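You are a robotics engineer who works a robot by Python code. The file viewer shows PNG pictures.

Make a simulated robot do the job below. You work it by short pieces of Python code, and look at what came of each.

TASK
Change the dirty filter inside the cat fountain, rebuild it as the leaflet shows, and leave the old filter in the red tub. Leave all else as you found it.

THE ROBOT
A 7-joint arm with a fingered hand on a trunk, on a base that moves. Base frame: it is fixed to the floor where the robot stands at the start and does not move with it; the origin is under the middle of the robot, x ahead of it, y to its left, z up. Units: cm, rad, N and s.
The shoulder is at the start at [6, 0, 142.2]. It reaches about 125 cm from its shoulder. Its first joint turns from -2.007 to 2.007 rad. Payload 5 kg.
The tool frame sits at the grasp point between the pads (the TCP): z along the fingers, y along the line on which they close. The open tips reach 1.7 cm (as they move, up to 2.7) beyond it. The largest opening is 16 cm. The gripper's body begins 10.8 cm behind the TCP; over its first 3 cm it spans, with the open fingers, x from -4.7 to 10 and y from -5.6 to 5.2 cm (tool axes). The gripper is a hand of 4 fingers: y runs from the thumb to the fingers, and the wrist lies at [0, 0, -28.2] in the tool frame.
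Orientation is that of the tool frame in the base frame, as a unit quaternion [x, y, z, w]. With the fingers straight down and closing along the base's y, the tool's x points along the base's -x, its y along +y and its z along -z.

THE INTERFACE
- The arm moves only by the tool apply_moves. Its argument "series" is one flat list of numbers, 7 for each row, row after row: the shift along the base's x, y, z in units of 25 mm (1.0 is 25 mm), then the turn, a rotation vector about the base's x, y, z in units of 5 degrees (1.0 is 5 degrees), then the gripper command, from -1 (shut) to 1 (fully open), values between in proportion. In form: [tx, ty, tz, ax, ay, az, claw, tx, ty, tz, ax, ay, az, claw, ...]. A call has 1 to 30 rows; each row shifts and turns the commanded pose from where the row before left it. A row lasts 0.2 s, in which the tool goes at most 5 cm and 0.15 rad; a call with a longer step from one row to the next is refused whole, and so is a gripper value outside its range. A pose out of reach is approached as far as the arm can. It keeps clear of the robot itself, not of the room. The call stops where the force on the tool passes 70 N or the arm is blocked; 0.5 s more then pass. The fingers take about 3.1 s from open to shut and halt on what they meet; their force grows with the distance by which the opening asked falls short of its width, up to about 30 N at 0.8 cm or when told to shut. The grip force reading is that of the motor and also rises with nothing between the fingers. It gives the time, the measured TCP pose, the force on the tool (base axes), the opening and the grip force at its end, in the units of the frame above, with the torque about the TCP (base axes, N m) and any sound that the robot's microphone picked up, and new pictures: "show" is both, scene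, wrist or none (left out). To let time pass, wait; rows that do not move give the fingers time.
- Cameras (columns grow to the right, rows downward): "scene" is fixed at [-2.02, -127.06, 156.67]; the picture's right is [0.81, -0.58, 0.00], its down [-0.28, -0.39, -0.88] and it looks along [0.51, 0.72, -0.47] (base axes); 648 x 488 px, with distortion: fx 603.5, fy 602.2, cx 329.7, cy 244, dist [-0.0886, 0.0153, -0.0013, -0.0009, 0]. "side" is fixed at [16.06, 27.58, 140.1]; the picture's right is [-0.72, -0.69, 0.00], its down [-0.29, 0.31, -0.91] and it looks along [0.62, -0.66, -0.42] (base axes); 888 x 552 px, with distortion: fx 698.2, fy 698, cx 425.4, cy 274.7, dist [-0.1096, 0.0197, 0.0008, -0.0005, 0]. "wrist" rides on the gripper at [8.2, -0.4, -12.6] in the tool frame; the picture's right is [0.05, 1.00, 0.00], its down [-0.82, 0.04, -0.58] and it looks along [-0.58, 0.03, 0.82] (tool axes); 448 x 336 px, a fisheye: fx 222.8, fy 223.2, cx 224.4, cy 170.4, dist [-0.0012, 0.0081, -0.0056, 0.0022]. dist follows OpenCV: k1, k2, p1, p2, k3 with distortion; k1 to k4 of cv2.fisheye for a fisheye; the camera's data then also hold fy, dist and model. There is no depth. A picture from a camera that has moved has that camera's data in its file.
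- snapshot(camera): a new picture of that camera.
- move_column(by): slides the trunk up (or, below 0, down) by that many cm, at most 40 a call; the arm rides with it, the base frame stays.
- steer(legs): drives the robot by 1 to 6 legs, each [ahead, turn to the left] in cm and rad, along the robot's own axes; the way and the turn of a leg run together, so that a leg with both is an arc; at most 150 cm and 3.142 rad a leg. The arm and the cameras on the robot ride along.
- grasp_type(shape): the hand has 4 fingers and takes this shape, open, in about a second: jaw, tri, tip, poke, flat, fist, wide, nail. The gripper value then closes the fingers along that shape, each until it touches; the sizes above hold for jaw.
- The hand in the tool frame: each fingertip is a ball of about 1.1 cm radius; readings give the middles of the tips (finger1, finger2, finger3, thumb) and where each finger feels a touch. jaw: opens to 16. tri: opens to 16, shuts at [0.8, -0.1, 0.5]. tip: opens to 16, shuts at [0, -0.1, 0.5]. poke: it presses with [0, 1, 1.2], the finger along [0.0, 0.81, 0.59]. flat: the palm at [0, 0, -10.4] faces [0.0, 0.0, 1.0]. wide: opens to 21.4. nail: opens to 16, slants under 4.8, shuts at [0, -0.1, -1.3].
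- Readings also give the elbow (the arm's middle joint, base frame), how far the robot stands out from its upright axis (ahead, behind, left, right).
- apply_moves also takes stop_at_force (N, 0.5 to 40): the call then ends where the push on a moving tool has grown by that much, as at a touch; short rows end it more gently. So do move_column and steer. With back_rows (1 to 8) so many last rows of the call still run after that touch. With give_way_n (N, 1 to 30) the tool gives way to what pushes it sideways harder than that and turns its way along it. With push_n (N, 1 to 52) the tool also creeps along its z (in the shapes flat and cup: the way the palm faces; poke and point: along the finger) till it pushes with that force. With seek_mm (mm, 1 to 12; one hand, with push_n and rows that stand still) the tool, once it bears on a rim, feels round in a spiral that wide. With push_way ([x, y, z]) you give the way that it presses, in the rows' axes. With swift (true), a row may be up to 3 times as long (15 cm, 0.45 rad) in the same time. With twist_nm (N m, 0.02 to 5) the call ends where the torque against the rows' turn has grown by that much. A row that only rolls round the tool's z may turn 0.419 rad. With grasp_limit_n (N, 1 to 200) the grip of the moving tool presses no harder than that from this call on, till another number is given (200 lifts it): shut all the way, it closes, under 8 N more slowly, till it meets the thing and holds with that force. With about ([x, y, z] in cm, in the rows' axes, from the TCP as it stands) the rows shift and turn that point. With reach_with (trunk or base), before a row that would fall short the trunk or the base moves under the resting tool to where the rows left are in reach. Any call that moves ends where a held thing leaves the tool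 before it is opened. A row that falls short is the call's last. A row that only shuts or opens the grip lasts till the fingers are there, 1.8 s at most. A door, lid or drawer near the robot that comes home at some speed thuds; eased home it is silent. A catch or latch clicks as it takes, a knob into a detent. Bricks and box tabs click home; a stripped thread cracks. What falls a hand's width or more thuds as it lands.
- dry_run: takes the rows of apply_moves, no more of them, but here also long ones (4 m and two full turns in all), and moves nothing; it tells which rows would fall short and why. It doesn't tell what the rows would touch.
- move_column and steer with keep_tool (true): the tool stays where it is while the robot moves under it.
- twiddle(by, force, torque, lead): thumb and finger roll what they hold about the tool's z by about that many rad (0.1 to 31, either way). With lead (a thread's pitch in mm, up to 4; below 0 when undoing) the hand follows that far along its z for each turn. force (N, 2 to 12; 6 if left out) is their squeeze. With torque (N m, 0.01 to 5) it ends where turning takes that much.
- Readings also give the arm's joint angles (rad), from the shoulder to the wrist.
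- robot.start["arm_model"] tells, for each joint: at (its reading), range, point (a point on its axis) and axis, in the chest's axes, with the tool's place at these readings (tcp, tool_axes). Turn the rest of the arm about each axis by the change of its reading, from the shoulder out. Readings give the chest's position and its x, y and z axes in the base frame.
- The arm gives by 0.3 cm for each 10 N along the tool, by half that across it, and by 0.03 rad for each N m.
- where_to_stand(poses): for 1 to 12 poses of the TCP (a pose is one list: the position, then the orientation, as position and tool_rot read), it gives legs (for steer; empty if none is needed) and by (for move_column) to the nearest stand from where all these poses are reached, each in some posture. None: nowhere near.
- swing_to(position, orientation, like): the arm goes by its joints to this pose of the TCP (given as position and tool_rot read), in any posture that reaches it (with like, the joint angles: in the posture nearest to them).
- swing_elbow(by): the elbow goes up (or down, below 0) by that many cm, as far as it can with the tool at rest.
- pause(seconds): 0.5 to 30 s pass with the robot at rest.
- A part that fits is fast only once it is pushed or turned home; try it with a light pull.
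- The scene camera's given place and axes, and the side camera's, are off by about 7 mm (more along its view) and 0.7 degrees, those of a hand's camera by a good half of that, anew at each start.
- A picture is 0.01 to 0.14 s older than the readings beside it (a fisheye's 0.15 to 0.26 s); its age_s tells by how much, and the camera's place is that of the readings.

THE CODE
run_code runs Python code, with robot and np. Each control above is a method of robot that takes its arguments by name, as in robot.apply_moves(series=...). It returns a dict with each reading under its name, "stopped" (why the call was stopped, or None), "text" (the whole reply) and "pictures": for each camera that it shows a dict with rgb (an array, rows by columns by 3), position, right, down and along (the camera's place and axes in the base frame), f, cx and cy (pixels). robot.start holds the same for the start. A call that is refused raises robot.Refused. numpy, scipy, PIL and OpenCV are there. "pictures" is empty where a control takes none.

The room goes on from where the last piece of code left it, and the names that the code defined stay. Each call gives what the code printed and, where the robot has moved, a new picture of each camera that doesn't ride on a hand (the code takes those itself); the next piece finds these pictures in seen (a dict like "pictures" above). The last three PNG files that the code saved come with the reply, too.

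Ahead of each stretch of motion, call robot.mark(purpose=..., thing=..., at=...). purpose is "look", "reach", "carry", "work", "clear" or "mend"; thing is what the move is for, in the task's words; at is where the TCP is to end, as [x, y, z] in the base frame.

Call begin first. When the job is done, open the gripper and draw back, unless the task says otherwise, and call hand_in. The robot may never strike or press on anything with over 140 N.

Request:
begin()

```text
The code runs in /workdir/runs/start0.
t: 0.0
position: [21.69, -53.12, 100.76]
tool_rot: [0.0, 1.0, 0.0, 0.001]
wrist_force: [-0.6, 0.2, 0.1]
torque: [0.0, 0.0, 0.0]
finger_gap: 16.0
grasp_force: 0.1
shape: jaw
fingertips: [[3.03, 8.98, 0.68], [-0.05, 9.02, 0.72], [-2.99, 8.95, 0.68], [0.03, -9.29, 0.4]]
joint angles: [1.468, 0.848, 0.218, 2.063, -0.599, 0.291, -2.316]
elbow: [10.86, -40.0, 172.13]
trunk travel left (down, up): [-77.7, 21.3]
robot x, y, heading: [-0.21, 0.1, -0.005]
stands out: [31.0, 31.0, 35.0, 63.8]
chest position: [-0.03, 0.02, 142.22]
chest axes: [[1.0, 0.0, 0.0], [0.0, 1.0, 0.0002], [0.0, -0.0002, 1.0]]
at 0 s; pictures: scene, side
```

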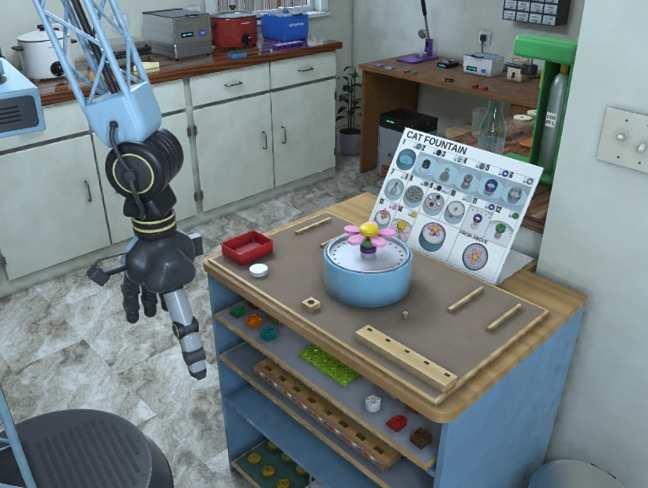

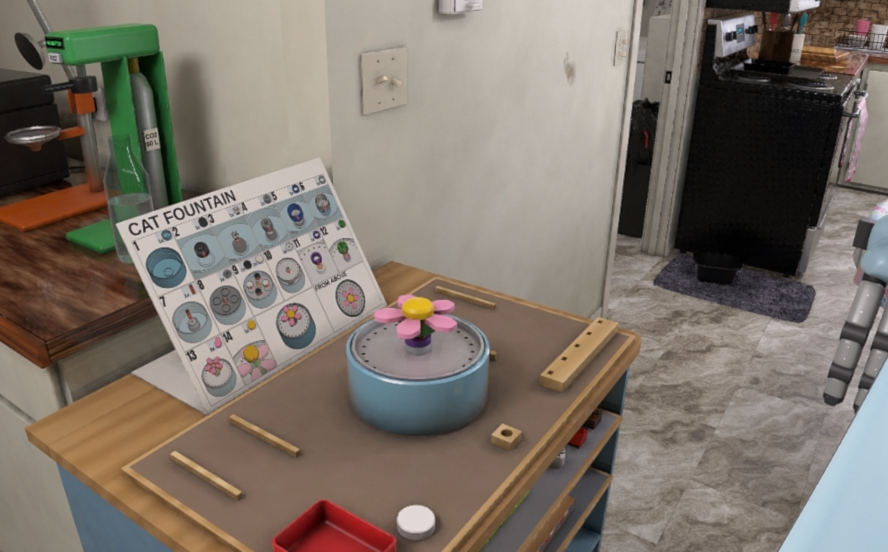

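```python
from PIL import Image
import cv2, json
print(robot.start.keys())
print({k:v for k,v in robot.start.items() if k not in ('pictures','text')})
for k,p in robot.start['pictures'].items():
    print(k,{a:b for a,b in p.items() if a!='rgb'})
def crop(img,box,s,name):
    im=Image.fromarray(img).crop(box); im=im.resize((int(im.width*s),int(im.height*s)),Image.LANCZOS); im.save(name)
P0=robot.start['pictures']
crop(P0['side']['rgb'],(100,140,400,430),4,'a.png')
crop(P0['scene']['rgb'],(360,115,560,295),6,'b.png')
w=robot.snapshot(camera='wrist')
print(w.keys())
```

```text
dict_keys(['stopped', 'text', 't', 'position', 'tool_rot', 'wrist_force', 'torque', 'finger_gap', 'grasp_force', 'shape', 'fingertips', 'joint angles', 'elbow', 'trunk travel left (down, up)', 'robot x, y, heading', 'stands out', 'chest position', 'chest axes', 'pictures', 'arm_model'])
{'stopped': None, 't': 0.0, 'position': [21.69, -53.12, 100.76], 'tool_rot': [0.0, 1.0, 0.0, 0.001], 'wrist_force': [-0.6, 0.2, 0.1], 'torque': [0.0, 0.0, 0.0], 'finger_gap': 16.0, 'grasp_force': 0.1, 'shape': 'jaw', 'fingertips': [[3.03, 8.98, 0.68], [-0.05, 9.02, 0.72], [-2.99, 8.95, 0.68], [0.03, -9.29, 0.4]], 'joint angles': [1.468, 0.848, 0.218, 2.063, -0.599, 0.291, -2.316], 'elbow': [10.86, -40.0, 172.13], 'trunk travel left (down, up)': [-77.7, 21.3], 'robot x, y, heading': [-0.21, 0.1, -0.005], 'stands out': [31.0, 31.0, 35.0, 63.8], 'chest position': [-0.03, 0.02, 142.22], 'chest axes': [[1.0, 0.0, 0.0], [0.0, 1.0, 0.0002], [0.0, -0.0002, 1.0]], 'arm_model': {'at': [1.46835, 0.84753, 0.21782, 2.0628, -0.5983, 0.29182, -2.31535], 'range': [[-1.95477, 1.95477], [-0.31416, 2.70526], [-2.56563, 2.56563], [0.03491, 2.56563], [-2.86234, 2.86234], [-2.00713, 2.00713], [-3.00197, 3.00197]], 'point': [[6.0, 0.03, -9.99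], [6.0, 0.03, 0.01], [7.15, -11.14, 9.92], [11.04, -39.87, 29.9], [15.02, -46.85, 16.8], [21.65, -52.97, -13.21], [21.65, -52.97, -20.21]], 'axis': [[0.0, -0.0002, -1.0], [0.9948, 0.1022, 0.0], [0.0766, -0.7455, 0.662], [0.9566, 0.2421, 0.1619], [0.2115, -0.1951, -0.9577], [0.6776, 0.7354, -0.0002], [-0.0001, -0.0002, -1.0]], 'slides': [False, False, False, False, False, False, False], 'tcp': [21.65, -52.97, -41.38], 'tool_axes': [[-1.0, -0.0001, 0.0001], [-0.0001, 1.0, -0.0002], [-0.0001, -0.0002, -1.0]]}}
scene {'position': array([  -2.02, -127.06,  156.67]), 'right': array([ 0.8132, -0.582 ,  0.    ]), 'down': array([-0.2762, -0.3859, -0.8802]), 'along': array([ 0.5123,  0.7158, -0.4745]), 'f': 603.5, 'cx': 329.7, 'cy': 244.0, 'fy': 602.2, 'dist': array([-0.0886,  0.0153, -0.0013, -0.0009,  0.    ]), 'model': 'radial', 'age_s': 0.056}
wrist {'position': array([ 13.56, -53.48, 113.39]), 'right': array([-5.160e-02,  9.987e-01,  6.000e-04]), 'down': array([0.8157, 0.0419, 0.577 ]), 'along': array([ 0.5762,  0.0304, -0.8167]), 'f': 222.8, 'cx': 224.4, 'cy': 170.4, 'fy': 223.2, 'dist': array([-0.0012,  0.0081, -0.0056,  0.0022]), 'model': 'fisheye', 'age_s': 0.23}
side {'position': array([ 16.06,  27.58, 140.1 ]), 'right': array([-0.725 , -0.6888,  0.    ]), 'down': array([-0.29  ,  0.3052, -0.907 ]), 'along': array([ 0.6247, -0.6576, -0.421 ]), 'f': 698.2, 'cx': 425.4, 'cy': 274.7, 'fy': 698.0, 'dist': array([-0.1096,  0.0197,  0.0008, -0.0005,  0.    ]), 'model': 'radial', 'age_s': 0.097}
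dict_keys(['stopped', 'text', 'taken', 'pictures'])
at 0 s; pictures: a.png, b.png
```

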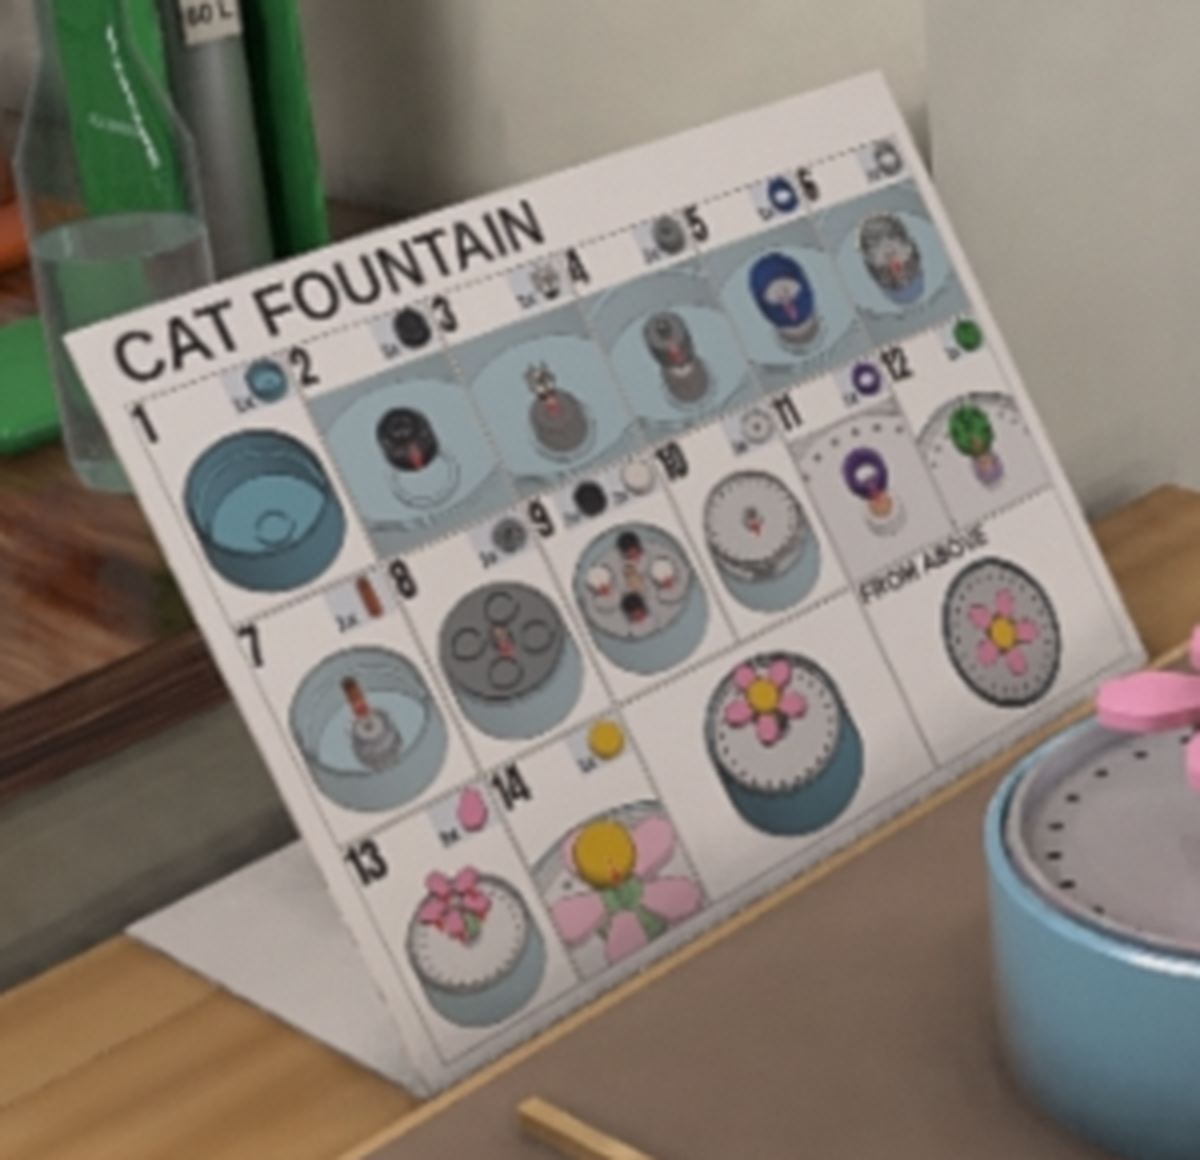

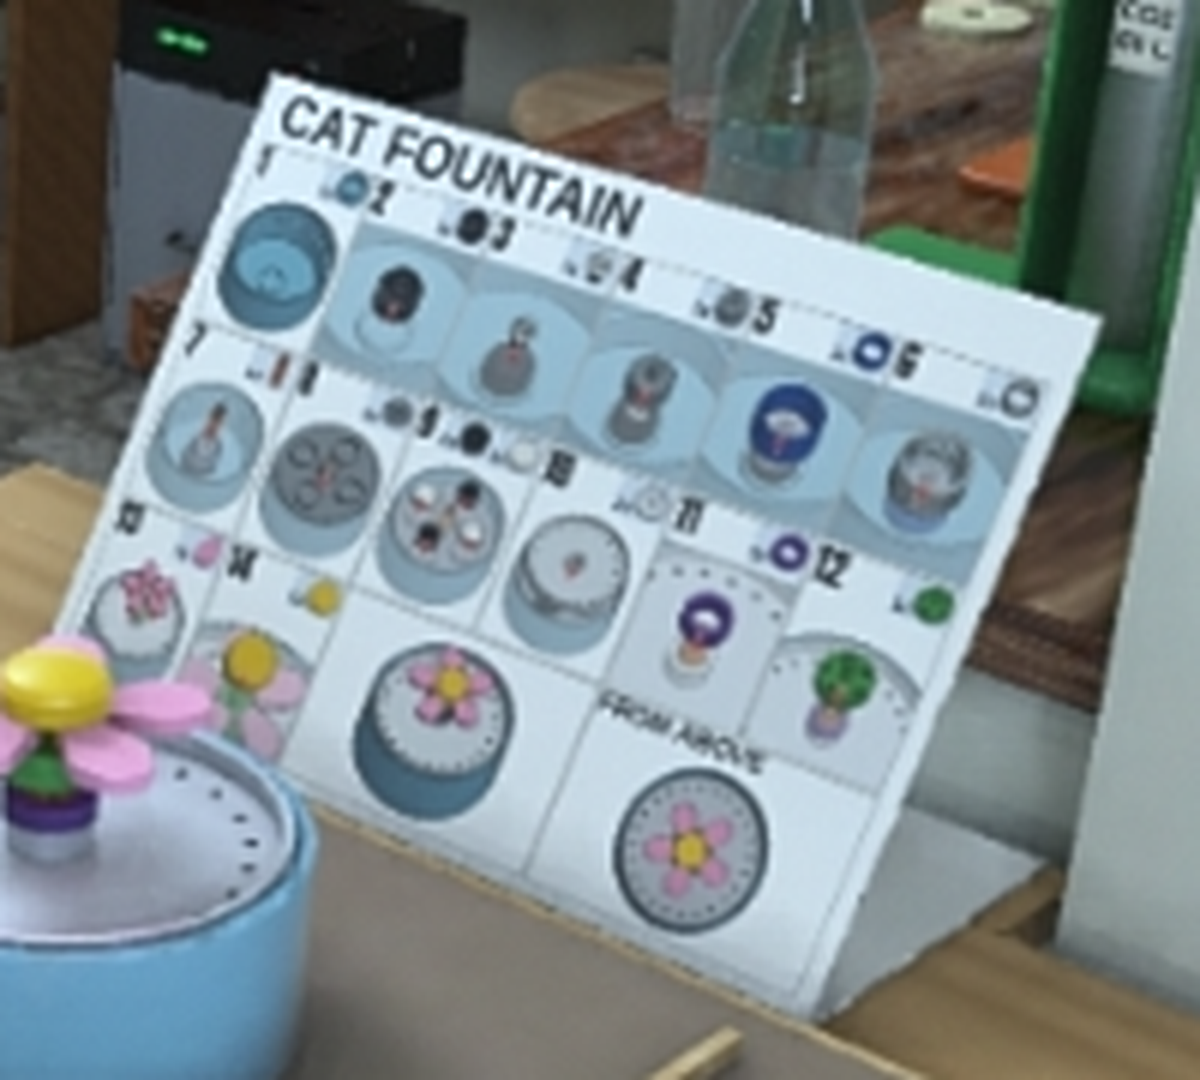

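```python
def snap(cam,n=1):
    acc=None
    for i in range(n):
        p=robot.snapshot(camera=cam)['pictures'][cam]
        acc=p['rgb'].astype(float) if acc is None else acc+p['rgb']
    p=dict(p); p['rgb']=np.clip(acc/n+.5,0,255).astype(np.uint8)
    return p
S0=snap('side',8); C0=snap('scene',8); W0=snap('wrist',4)
crop(S0['rgb'],(330,275,510,445),6,'a.png')
crop(C0['rgb'],(310,205,430,320),9,'b.png')
crop(W0['rgb'],(0,0,448,336),2.5,'c.png')
```

```text
at 0 s; pictures: a.png, b.png, c.png
```

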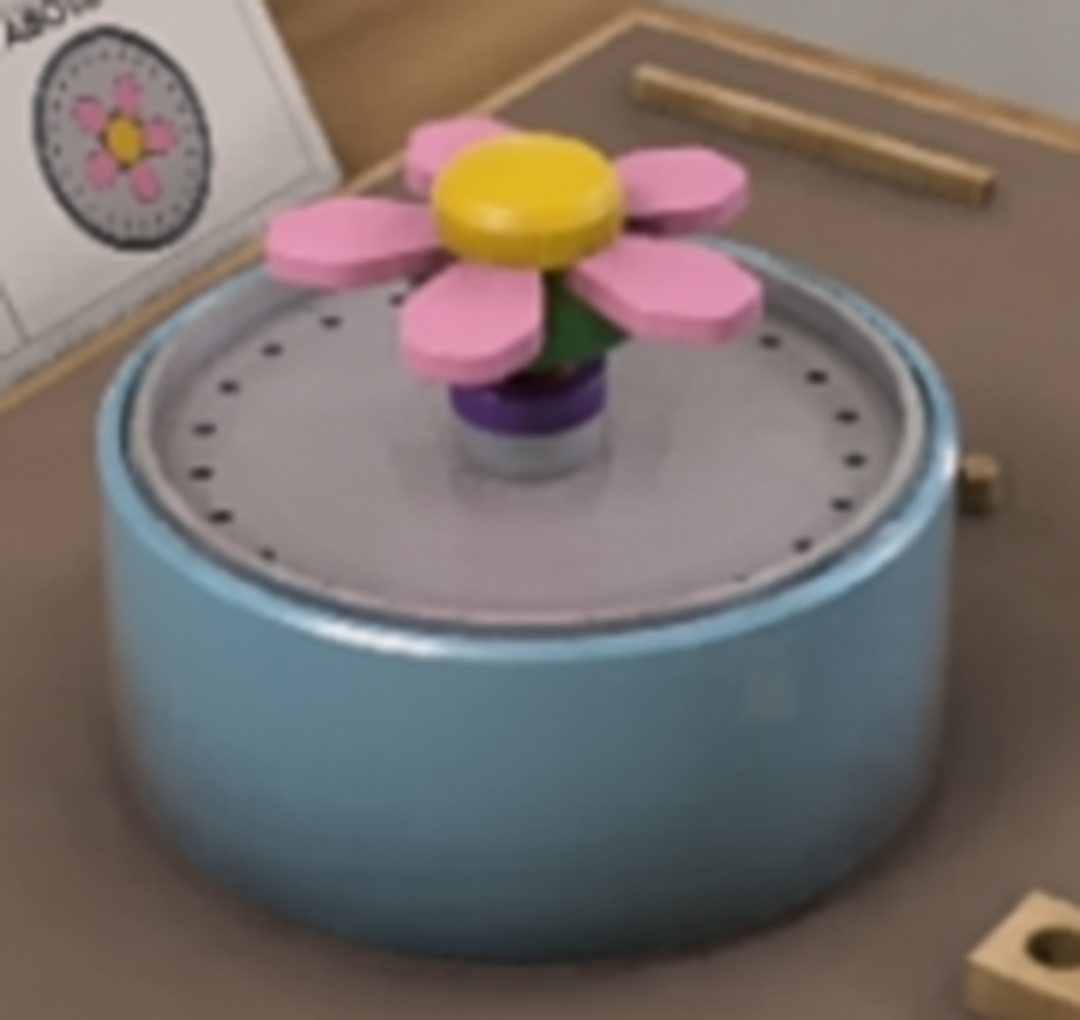

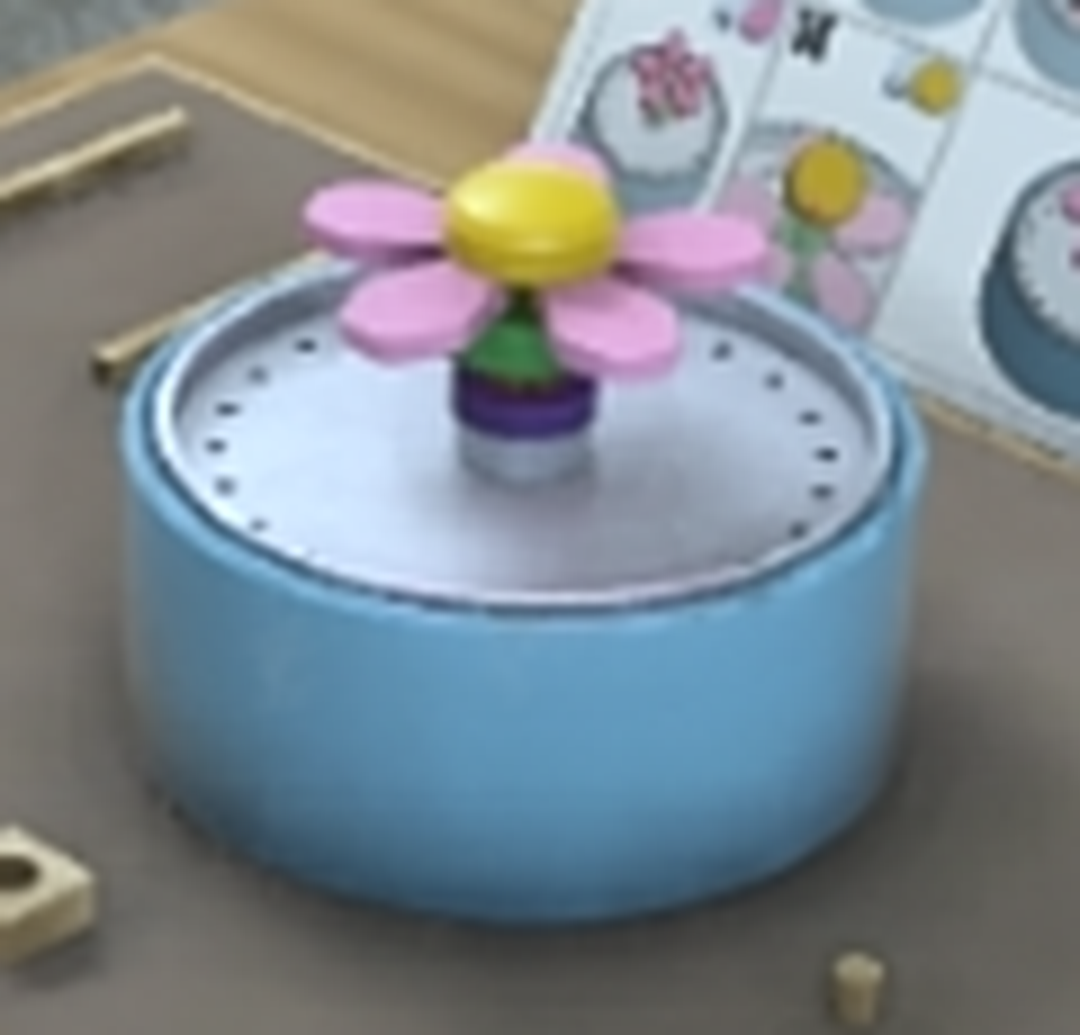

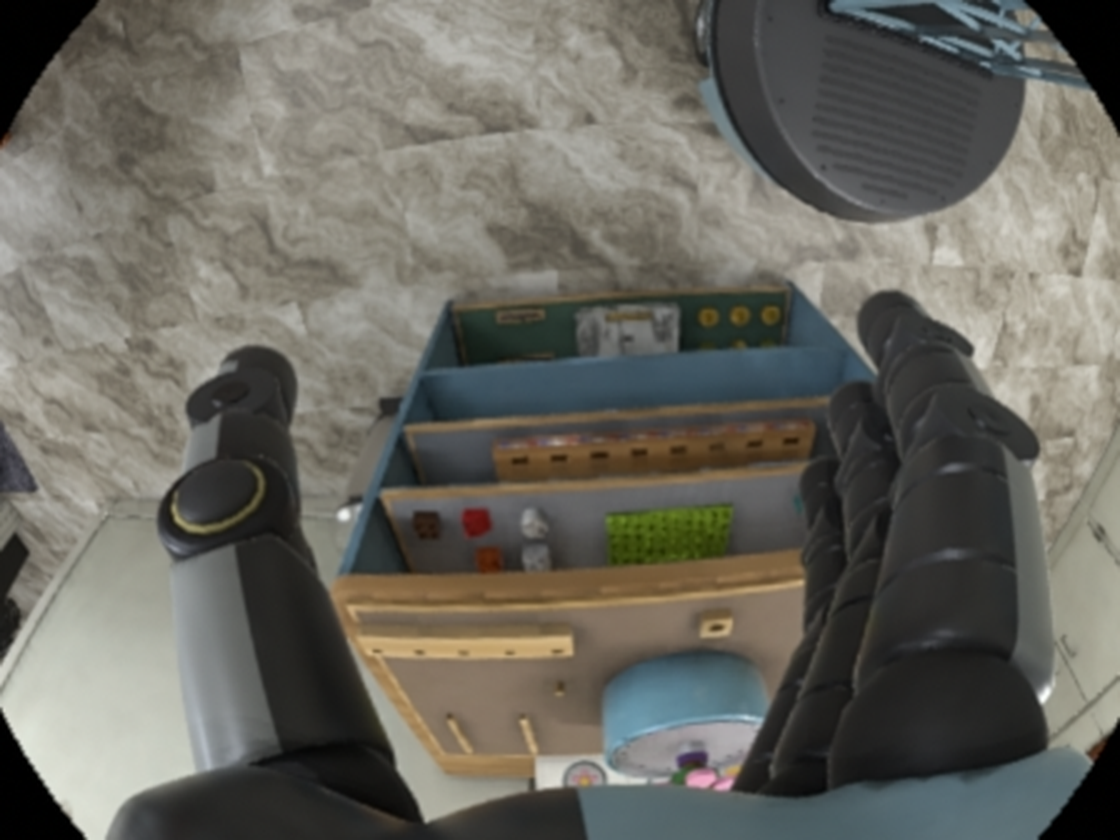

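```python
from PIL import ImageDraw
def gcrop(img,box,s,name,step=10,pts=None):
    x0,y0,x1,y1=box
    a=img[y0:y1,x0:x1]
    im=Image.fromarray(a).resize((int((x1-x0)*s),int((y1-y0)*s)),Image.BICUBIC)
    d=ImageDraw.Draw(im)
    if step:
        for x in range((x0//step+1)*step,x1,step):
            X=(x-x0+.5)*s; d.line([(X,0),(X,8)],fill=(255,255,0)); d.text((X+2,8),str(x),fill=(255,255,0))
        for y in range((y0//step+1)*step,y1,step):
            Y=(y-y0+.5)*s; d.line([(0,Y),(8,Y)],fill=(255,255,0)); d.text((10,Y-5),str(y),fill=(255,255,0))
    if pts is not None:
        for q in pts:
            X=(q[0]-x0+.5)*s;Y=(q[1]-y0+.5)*s
            d.ellipse([X-1.2,Y-1.2,X+1.2,Y+1.2],fill=(255,0,0) if len(q)<3 else q[2])
    if name: im.save(name)
    return im
gcrop(S0['rgb'],(420,260,660,470),5,'a.png',20)
gcrop(C0['rgb'],(280,270,600,430),4,'b.png',20)
gcrop(S0['rgb'],(100,390,460,552),4,'c.png',20)
```

```text
at 0 s; pictures: a.png, b.png, c.png
```

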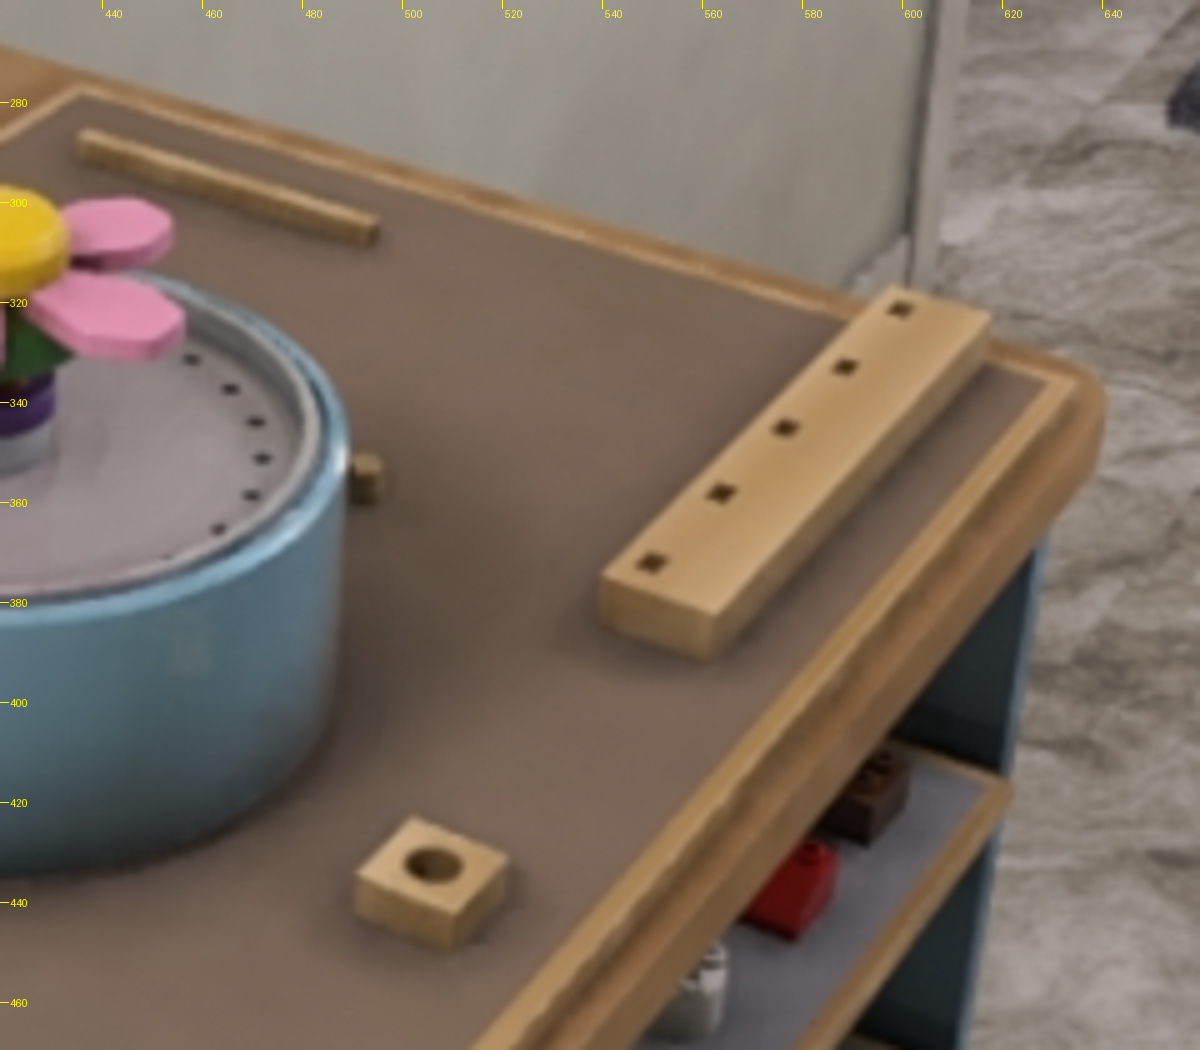

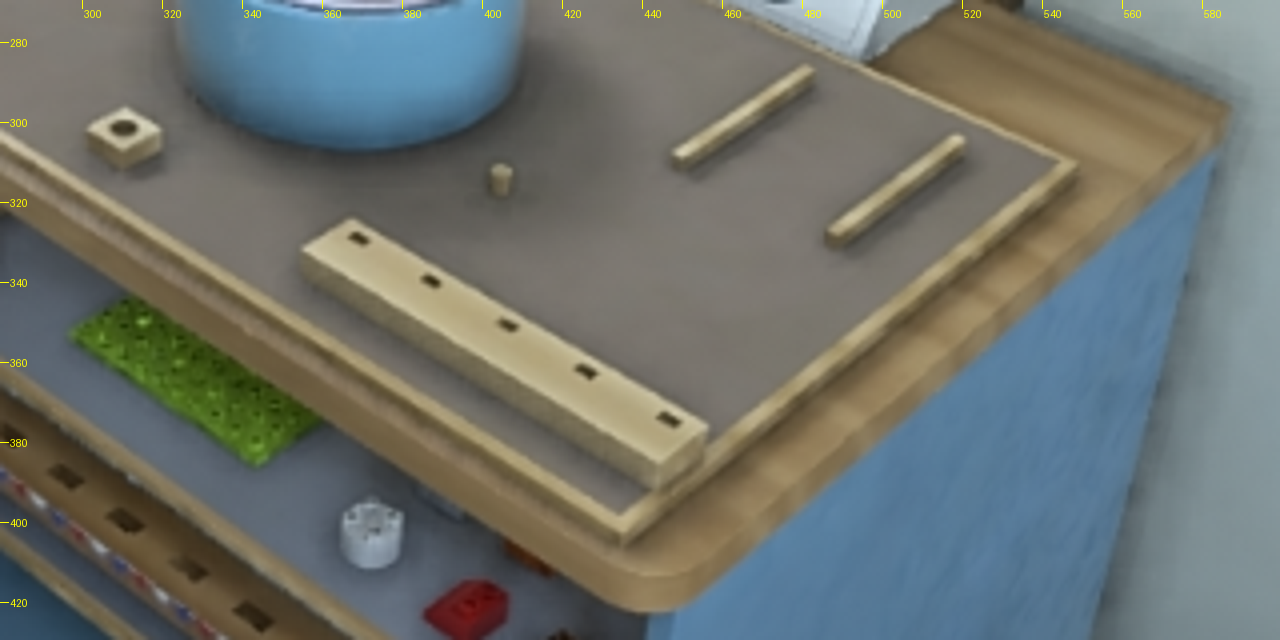

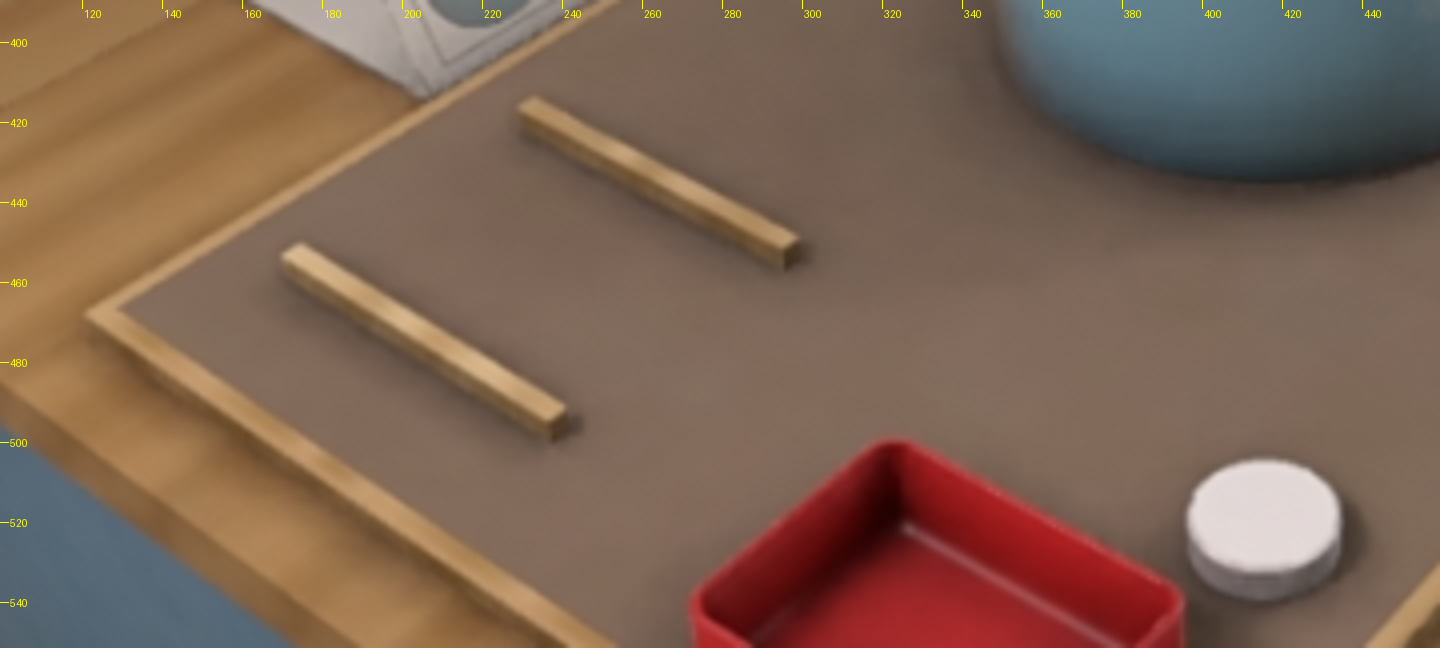

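```python
from scipy.spatial.transform import Rotation as Rot
from scipy.optimize import least_squares
np.set_printoptions(precision=3,suppress=True,linewidth=160)
def camR(c): return np.array([c['right'],c['down'],c['along']],float)
def proj(c,X):
    X=np.atleast_2d(np.asarray(X,float)); q=(X-c['position'])@camR(c).T
    k=c['dist']
    if c['model']=='fisheye':
        r=np.hypot(q[:,0],q[:,1]); th=np.arctan2(r,q[:,2]); td=th*(1+k[0]*th**2+k[1]*th**4+k[2]*th**6+k[3]*th**8)
        x=q[:,0]/np.maximum(r,1e-9)*td; y=q[:,1]/np.maximum(r,1e-9)*td
    else:
        a=q[:,0]/q[:,2]; b=q[:,1]/q[:,2]; r2=a*a+b*b; g=1+k[0]*r2+k[1]*r2**2+k[4]*r2**3
        x=a*g+2*k[2]*a*b+k[3]*(r2+2*a*a); y=b*g+k[2]*(r2+2*b*b)+2*k[3]*a*b
    return np.stack([c['f']*x+c['cx'],c['fy']*y+c['cy']],1)
def ray(c,uv):
    K=np.array([[c['f'],0,c['cx']],[0,c['fy'],c['cy']],[0,0,1.]])
    uv=np.asarray(uv,float).reshape(-1,2)
    if c['model']=='fisheye':
        x=(uv[:,0]-c['cx'])/c['f']; y=(uv[:,1]-c['cy'])/c['fy']; td=np.hypot(x,y); th=td.copy(); k=c['dist']
        for i in range(12): th=td/(1+k[0]*th**2+k[1]*th**4+k[2]*th**6+k[3]*th**8)
        d=np.stack([x/np.maximum(td,1e-9)*np.sin(th),y/np.maximum(td,1e-9)*np.sin(th),np.cos(th)],1)
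    else:
        n=cv2.undistortPoints(uv.reshape(-1,1,2),K,np.array(c['dist'],float)).reshape(-1,2)
        d=np.c_[n,np.ones(len(n))]
    d=d@camR(c); return d/np.linalg.norm(d,axis=1,keepdims=True)
def onz(c,uv,z):
    d=ray(c,uv); t=(z-c['position'][2])/d[:,2]; return (c['position']+d*t[:,None]).squeeze()
def tri(obs):
    A=np.zeros((3,3));b=np.zeros(3)
    for c,uv in obs:
        d=ray(c,uv)[0]; M=np.eye(3)-np.outer(d,d); A+=M; b+=M@c['position']
    X=np.linalg.solve(A,b)
    return X,[ (proj(c,X)[0]-uv) for c,uv in obs]
def z2p(X,Y,x0,y0,s): return np.array([x0+X/s-.5,y0+Y/s-.5])
sa=lambda X,Y:z2p(X,Y,420,260,5); cb=lambda X,Y:z2p(X,Y,280,270,4)
sf=lambda X,Y:z2p(X,Y,330,275,6); cf=lambda X,Y:z2p(X,Y,310,205,9)
M={'h1':(sa(652,563),cb(358,238)),'h2':(sa(721,493),cb(431,281)),'h3':(sa(785,428),cb(509,325)),'h4':(sa(845,367),cb(587,372)),'h5':(sa(900,309),cb(669,419)),
'blk':(sa(434,864),cb(124,127)),'peg':(sa(366,463),cb(501,171)),
'frFR':(sa(1060,382),cb(622,522)),'frBR':(sa(82,90),cb(1068,163)),
'railR_f':(sa(370,223),cb(835,232)),'railR_b':(sa(88,135),cb(955,140)),
'cap':(sf(528,180),cf(532,202)),'lidc':(sf(530,440),cf(525,440)),
'leafTL':(z2p(64,333,100,140,4),z2p(273,72,360,115,6)),'leafTR':(z2p(880,70,100,140,4),z2p(1102,318,360,115,6)),
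'filter':(z2p(1264,516,100,390,4),np.array([258.5,268.5]))}
for k,(a,b) in M.items():
    X,e=tri([(S0,a),(C0,b)]); print(k,X,e)
gcrop(C0['rgb'],(200,200,360,320),7,'a.png',10)
```

```text
h1 [ 63.444 -49.766  82.511] [array([0.94 , 1.298]), array([ 0.718, -0.936])]
h2 [ 64.204 -54.68   82.443] [array([0.916, 1.261]), array([ 0.735, -0.97 ])]
h3 [ 65.01  -59.603  82.382] [array([0.737, 0.998]), array([ 0.615, -0.826])]
h4 [ 65.705 -64.441  82.338] [array([0.822, 1.123]), array([ 0.725, -0.98 ])]
h5 [ 66.435 -69.223  82.353] [array([0.829, 1.135]), array([ 0.768, -1.049])]
blk [ 59.548 -33.947  82.267] [array([0.876, 1.193]), array([ 0.567, -0.695])]
peg [ 73.921 -49.055  82.024] [array([0.702, 1.08 ]), array([ 0.542, -0.806])]
frFR [ 61.299 -71.612  80.494] [array([0.797, 0.992]), array([ 0.742, -0.941])]
frBR [101.66  -65.704  80.537] [array([0.45, 0.84]), array([ 0.426, -0.787])]
railR_f [ 84.941 -63.108  81.478] [array([0.493, 0.805]), array([ 0.439, -0.725])]
railR_b [ 97.154 -61.215  81.533] [array([0.671, 1.262]), array([ 0.61 , -1.106])]
cap [ 75.655 -33.643  95.817] [array([0.376, 0.669]), array([ 0.233, -0.45 ])]
lidc [ 75.666 -33.644  88.939] [array([0.215, 0.32 ]), array([ 0.13, -0.24])]
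leafTL [109.156  -7.573 106.482] [array([0.112, 0.313]), array([ 0.057, -0.212])]
leafTR [115.544 -49.084 106.136] [array([0.162, 0.424]), array([ 0.126, -0.381])]
filter [ 57.434 -14.53   82.092] [array([1.103, 1.607]), array([ 0.602, -0.694])]
at 0 s; pictures: a.png
```

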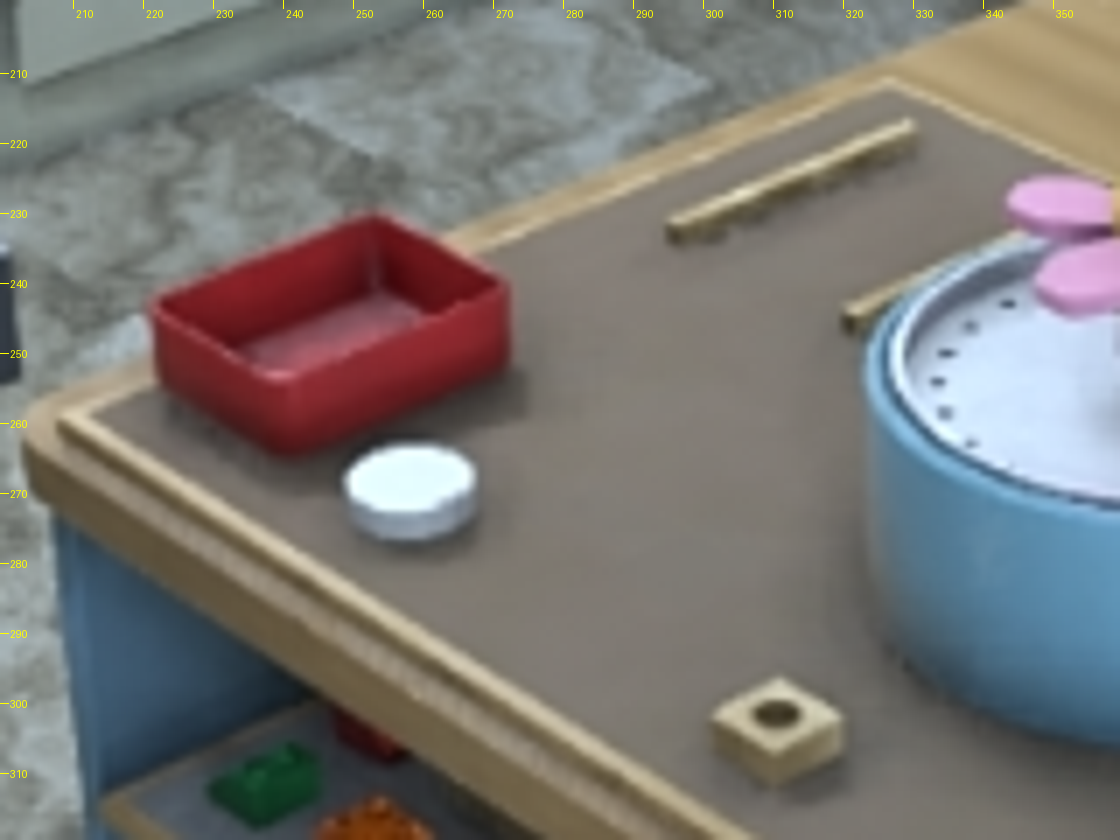

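```python
S0=snap('side',24); C0=snap('scene',24)
def undist(c,uv):
    d=ray(c,uv)@camR(c).T; return d[:,:2]/d[:,2:]
def rectify(c,corners,W,H,box=None):
    n=undist(c,corners).astype(np.float32)
    Hm=cv2.getPerspectiveTransform(np.float32([[0,0],[W,0],[W,H],[0,H]]),n)
    x0,y0,x1,y1,s=box or (0,0,W,H,1)
    xs,ys=np.meshgrid(np.arange(x0,x1,1/s),np.arange(y0,y1,1/s))
    q=np.stack([xs.ravel(),ys.ravel(),np.ones(xs.size)],1)@Hm.T
    q=q/q[:,2:]
    uv=proj(c,q@camR(c)+c['position']).astype(np.float32)
    return cv2.remap(c['rgb'],uv[:,0].reshape(xs.shape),uv[:,1].reshape(xs.shape),cv2.INTER_LANCZOS4)
cs=[z2p(64,333,100,140,4),z2p(880,70,100,140,4),z2p(1146,655,100,140,4),z2p(425,1095,100,140,4)]
def sharp(a,s,k): 
    a=a.astype(float); return np.clip(a+k*(a-cv2.GaussianBlur(a,(0,0),s)),0,255).astype(np.uint8)
r=rectify(S0,cs,1400,990)
Image.fromarray(sharp(r,6,1.0)).save('a.png')
r=rectify(S0,cs,1400,990,(450,340,1400,660,1.7))
Image.fromarray(sharp(r,9,1.0)).save('b.png')
Image.fromarray(sharp(np.array(gcrop(C0['rgb'],(420,175,530,245),13,None,0)),12,1.0)).save('c.png')
```

```text
at 0 s; pictures: a.png, b.png, c.png
```

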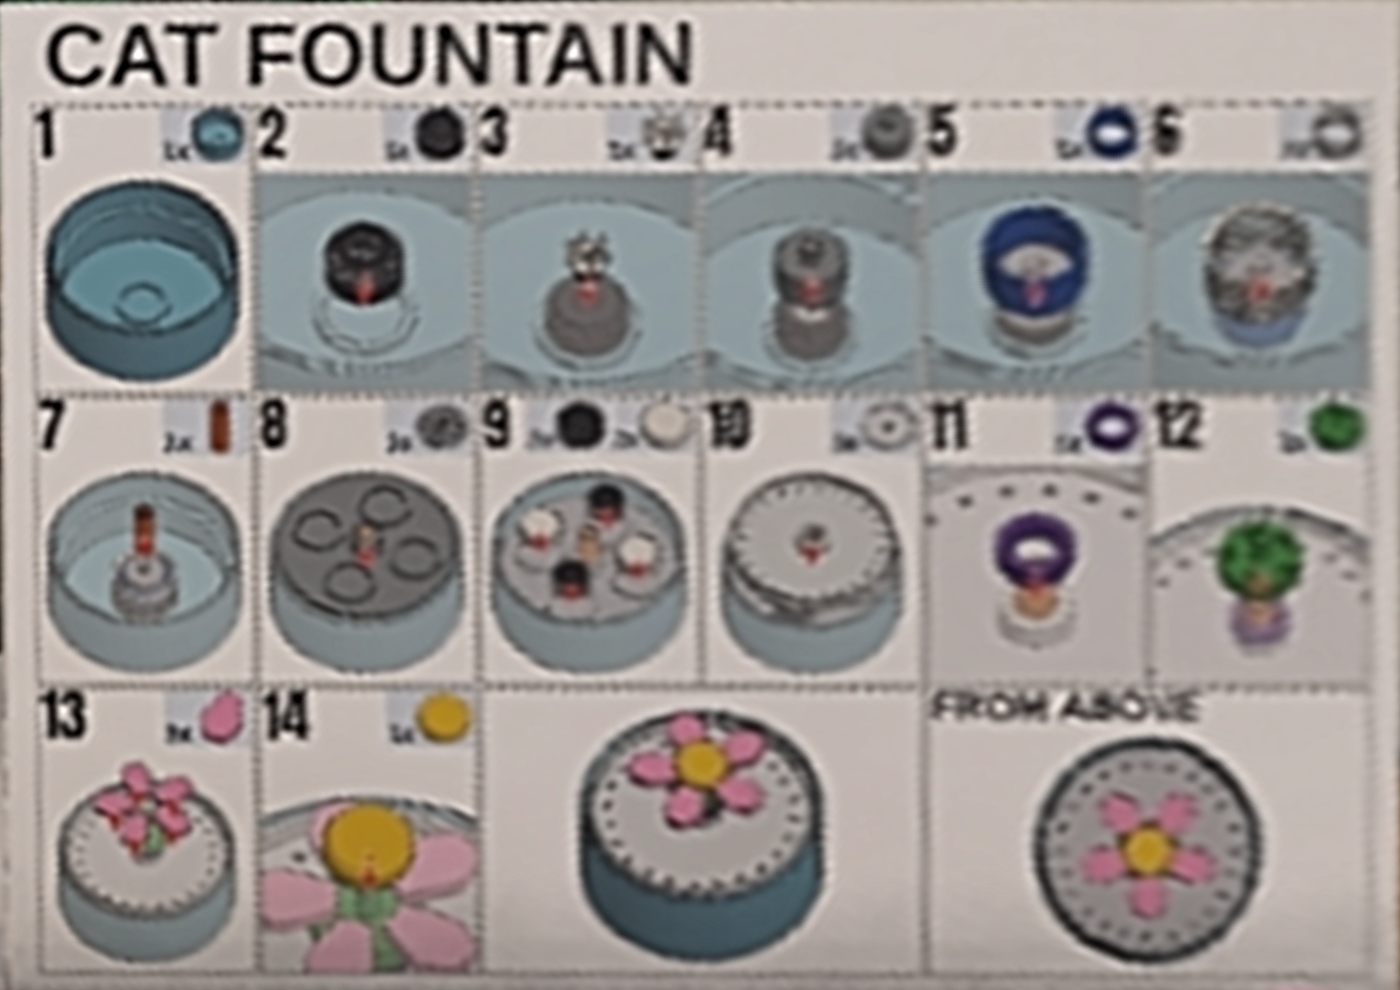

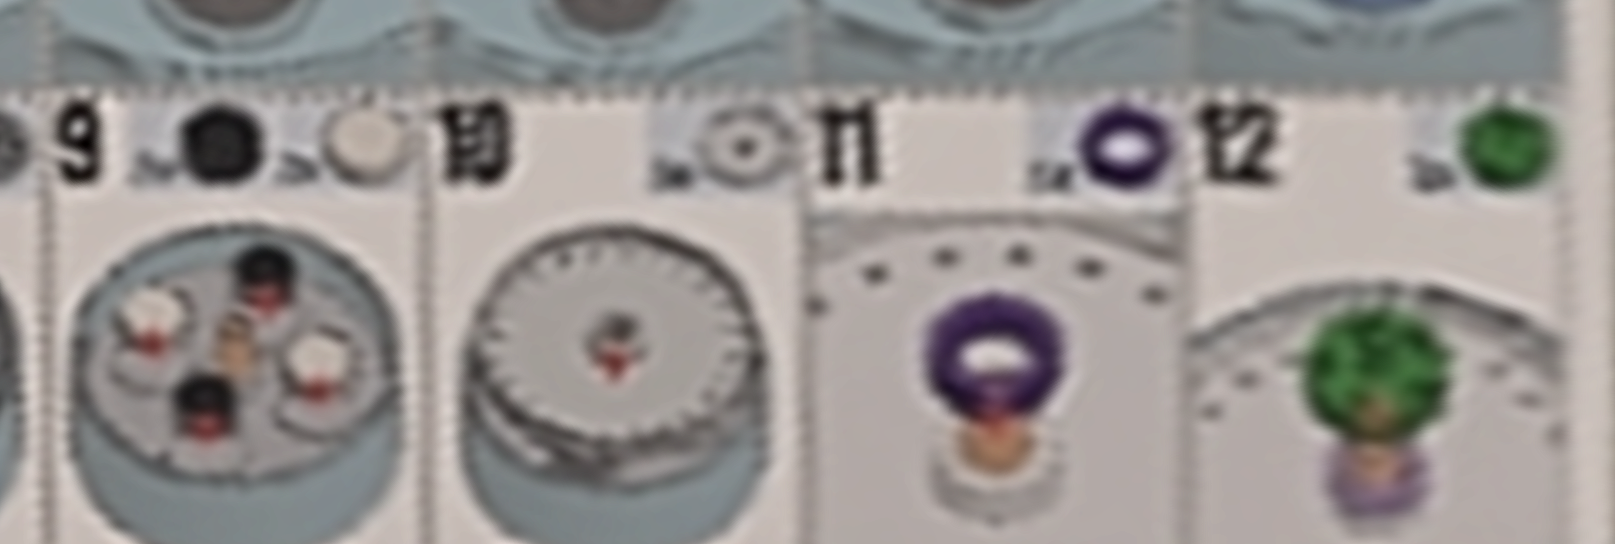

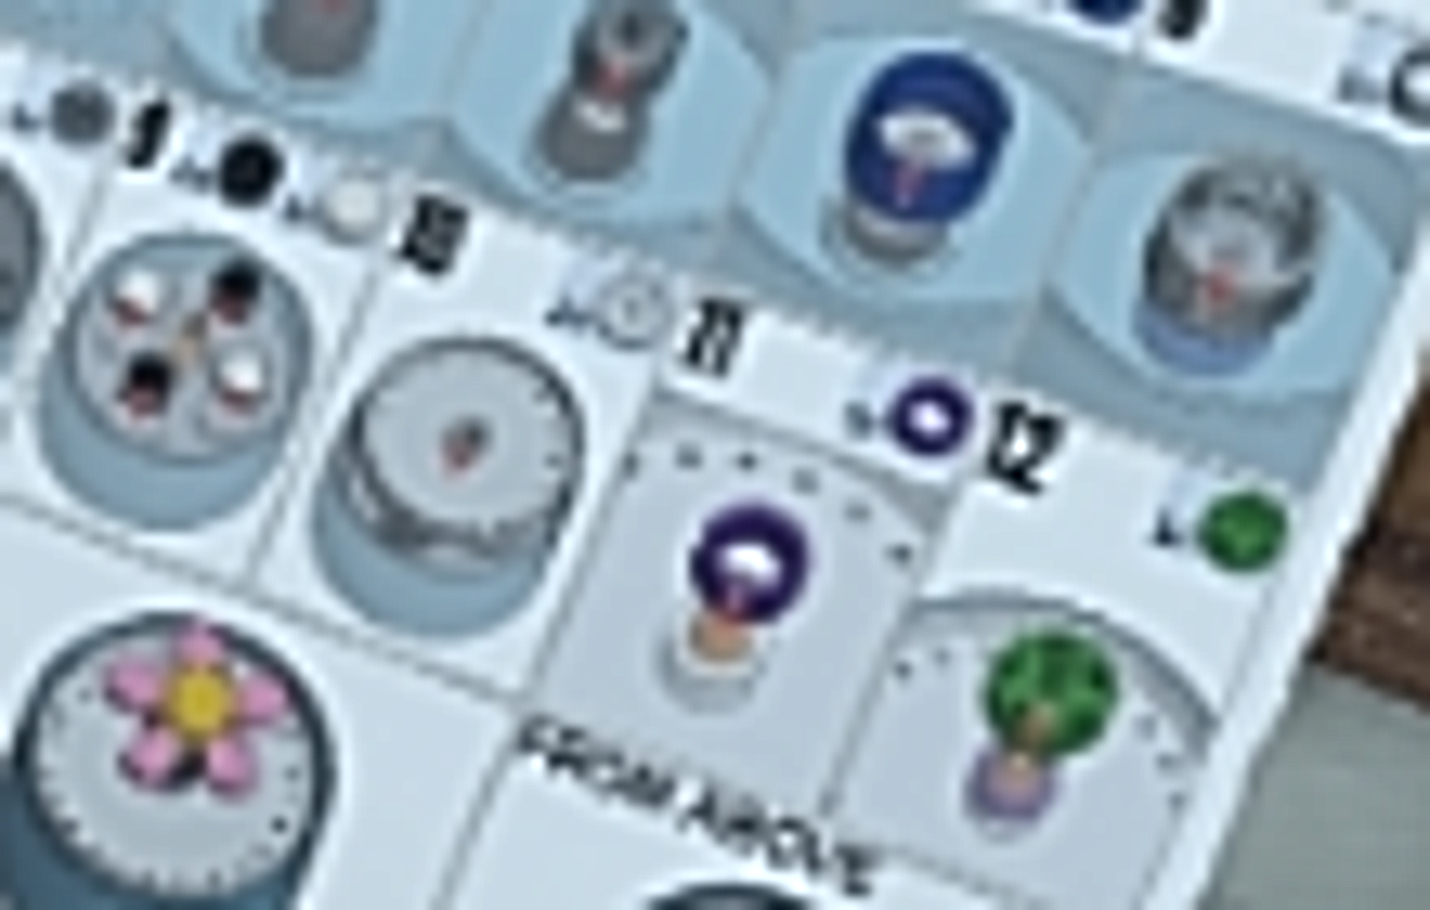

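```python
gcrop(S0['rgb'],(370,288,465,362),14,'a.png',5)
gcrop(C0['rgb'],(338,215,400,265),20,'b.png',5)
gcrop(W0['rgb'],(125,220,345,325),6.5,'c.png',10)
```

```text
at 0 s; pictures: a.png, b.png, c.png
```

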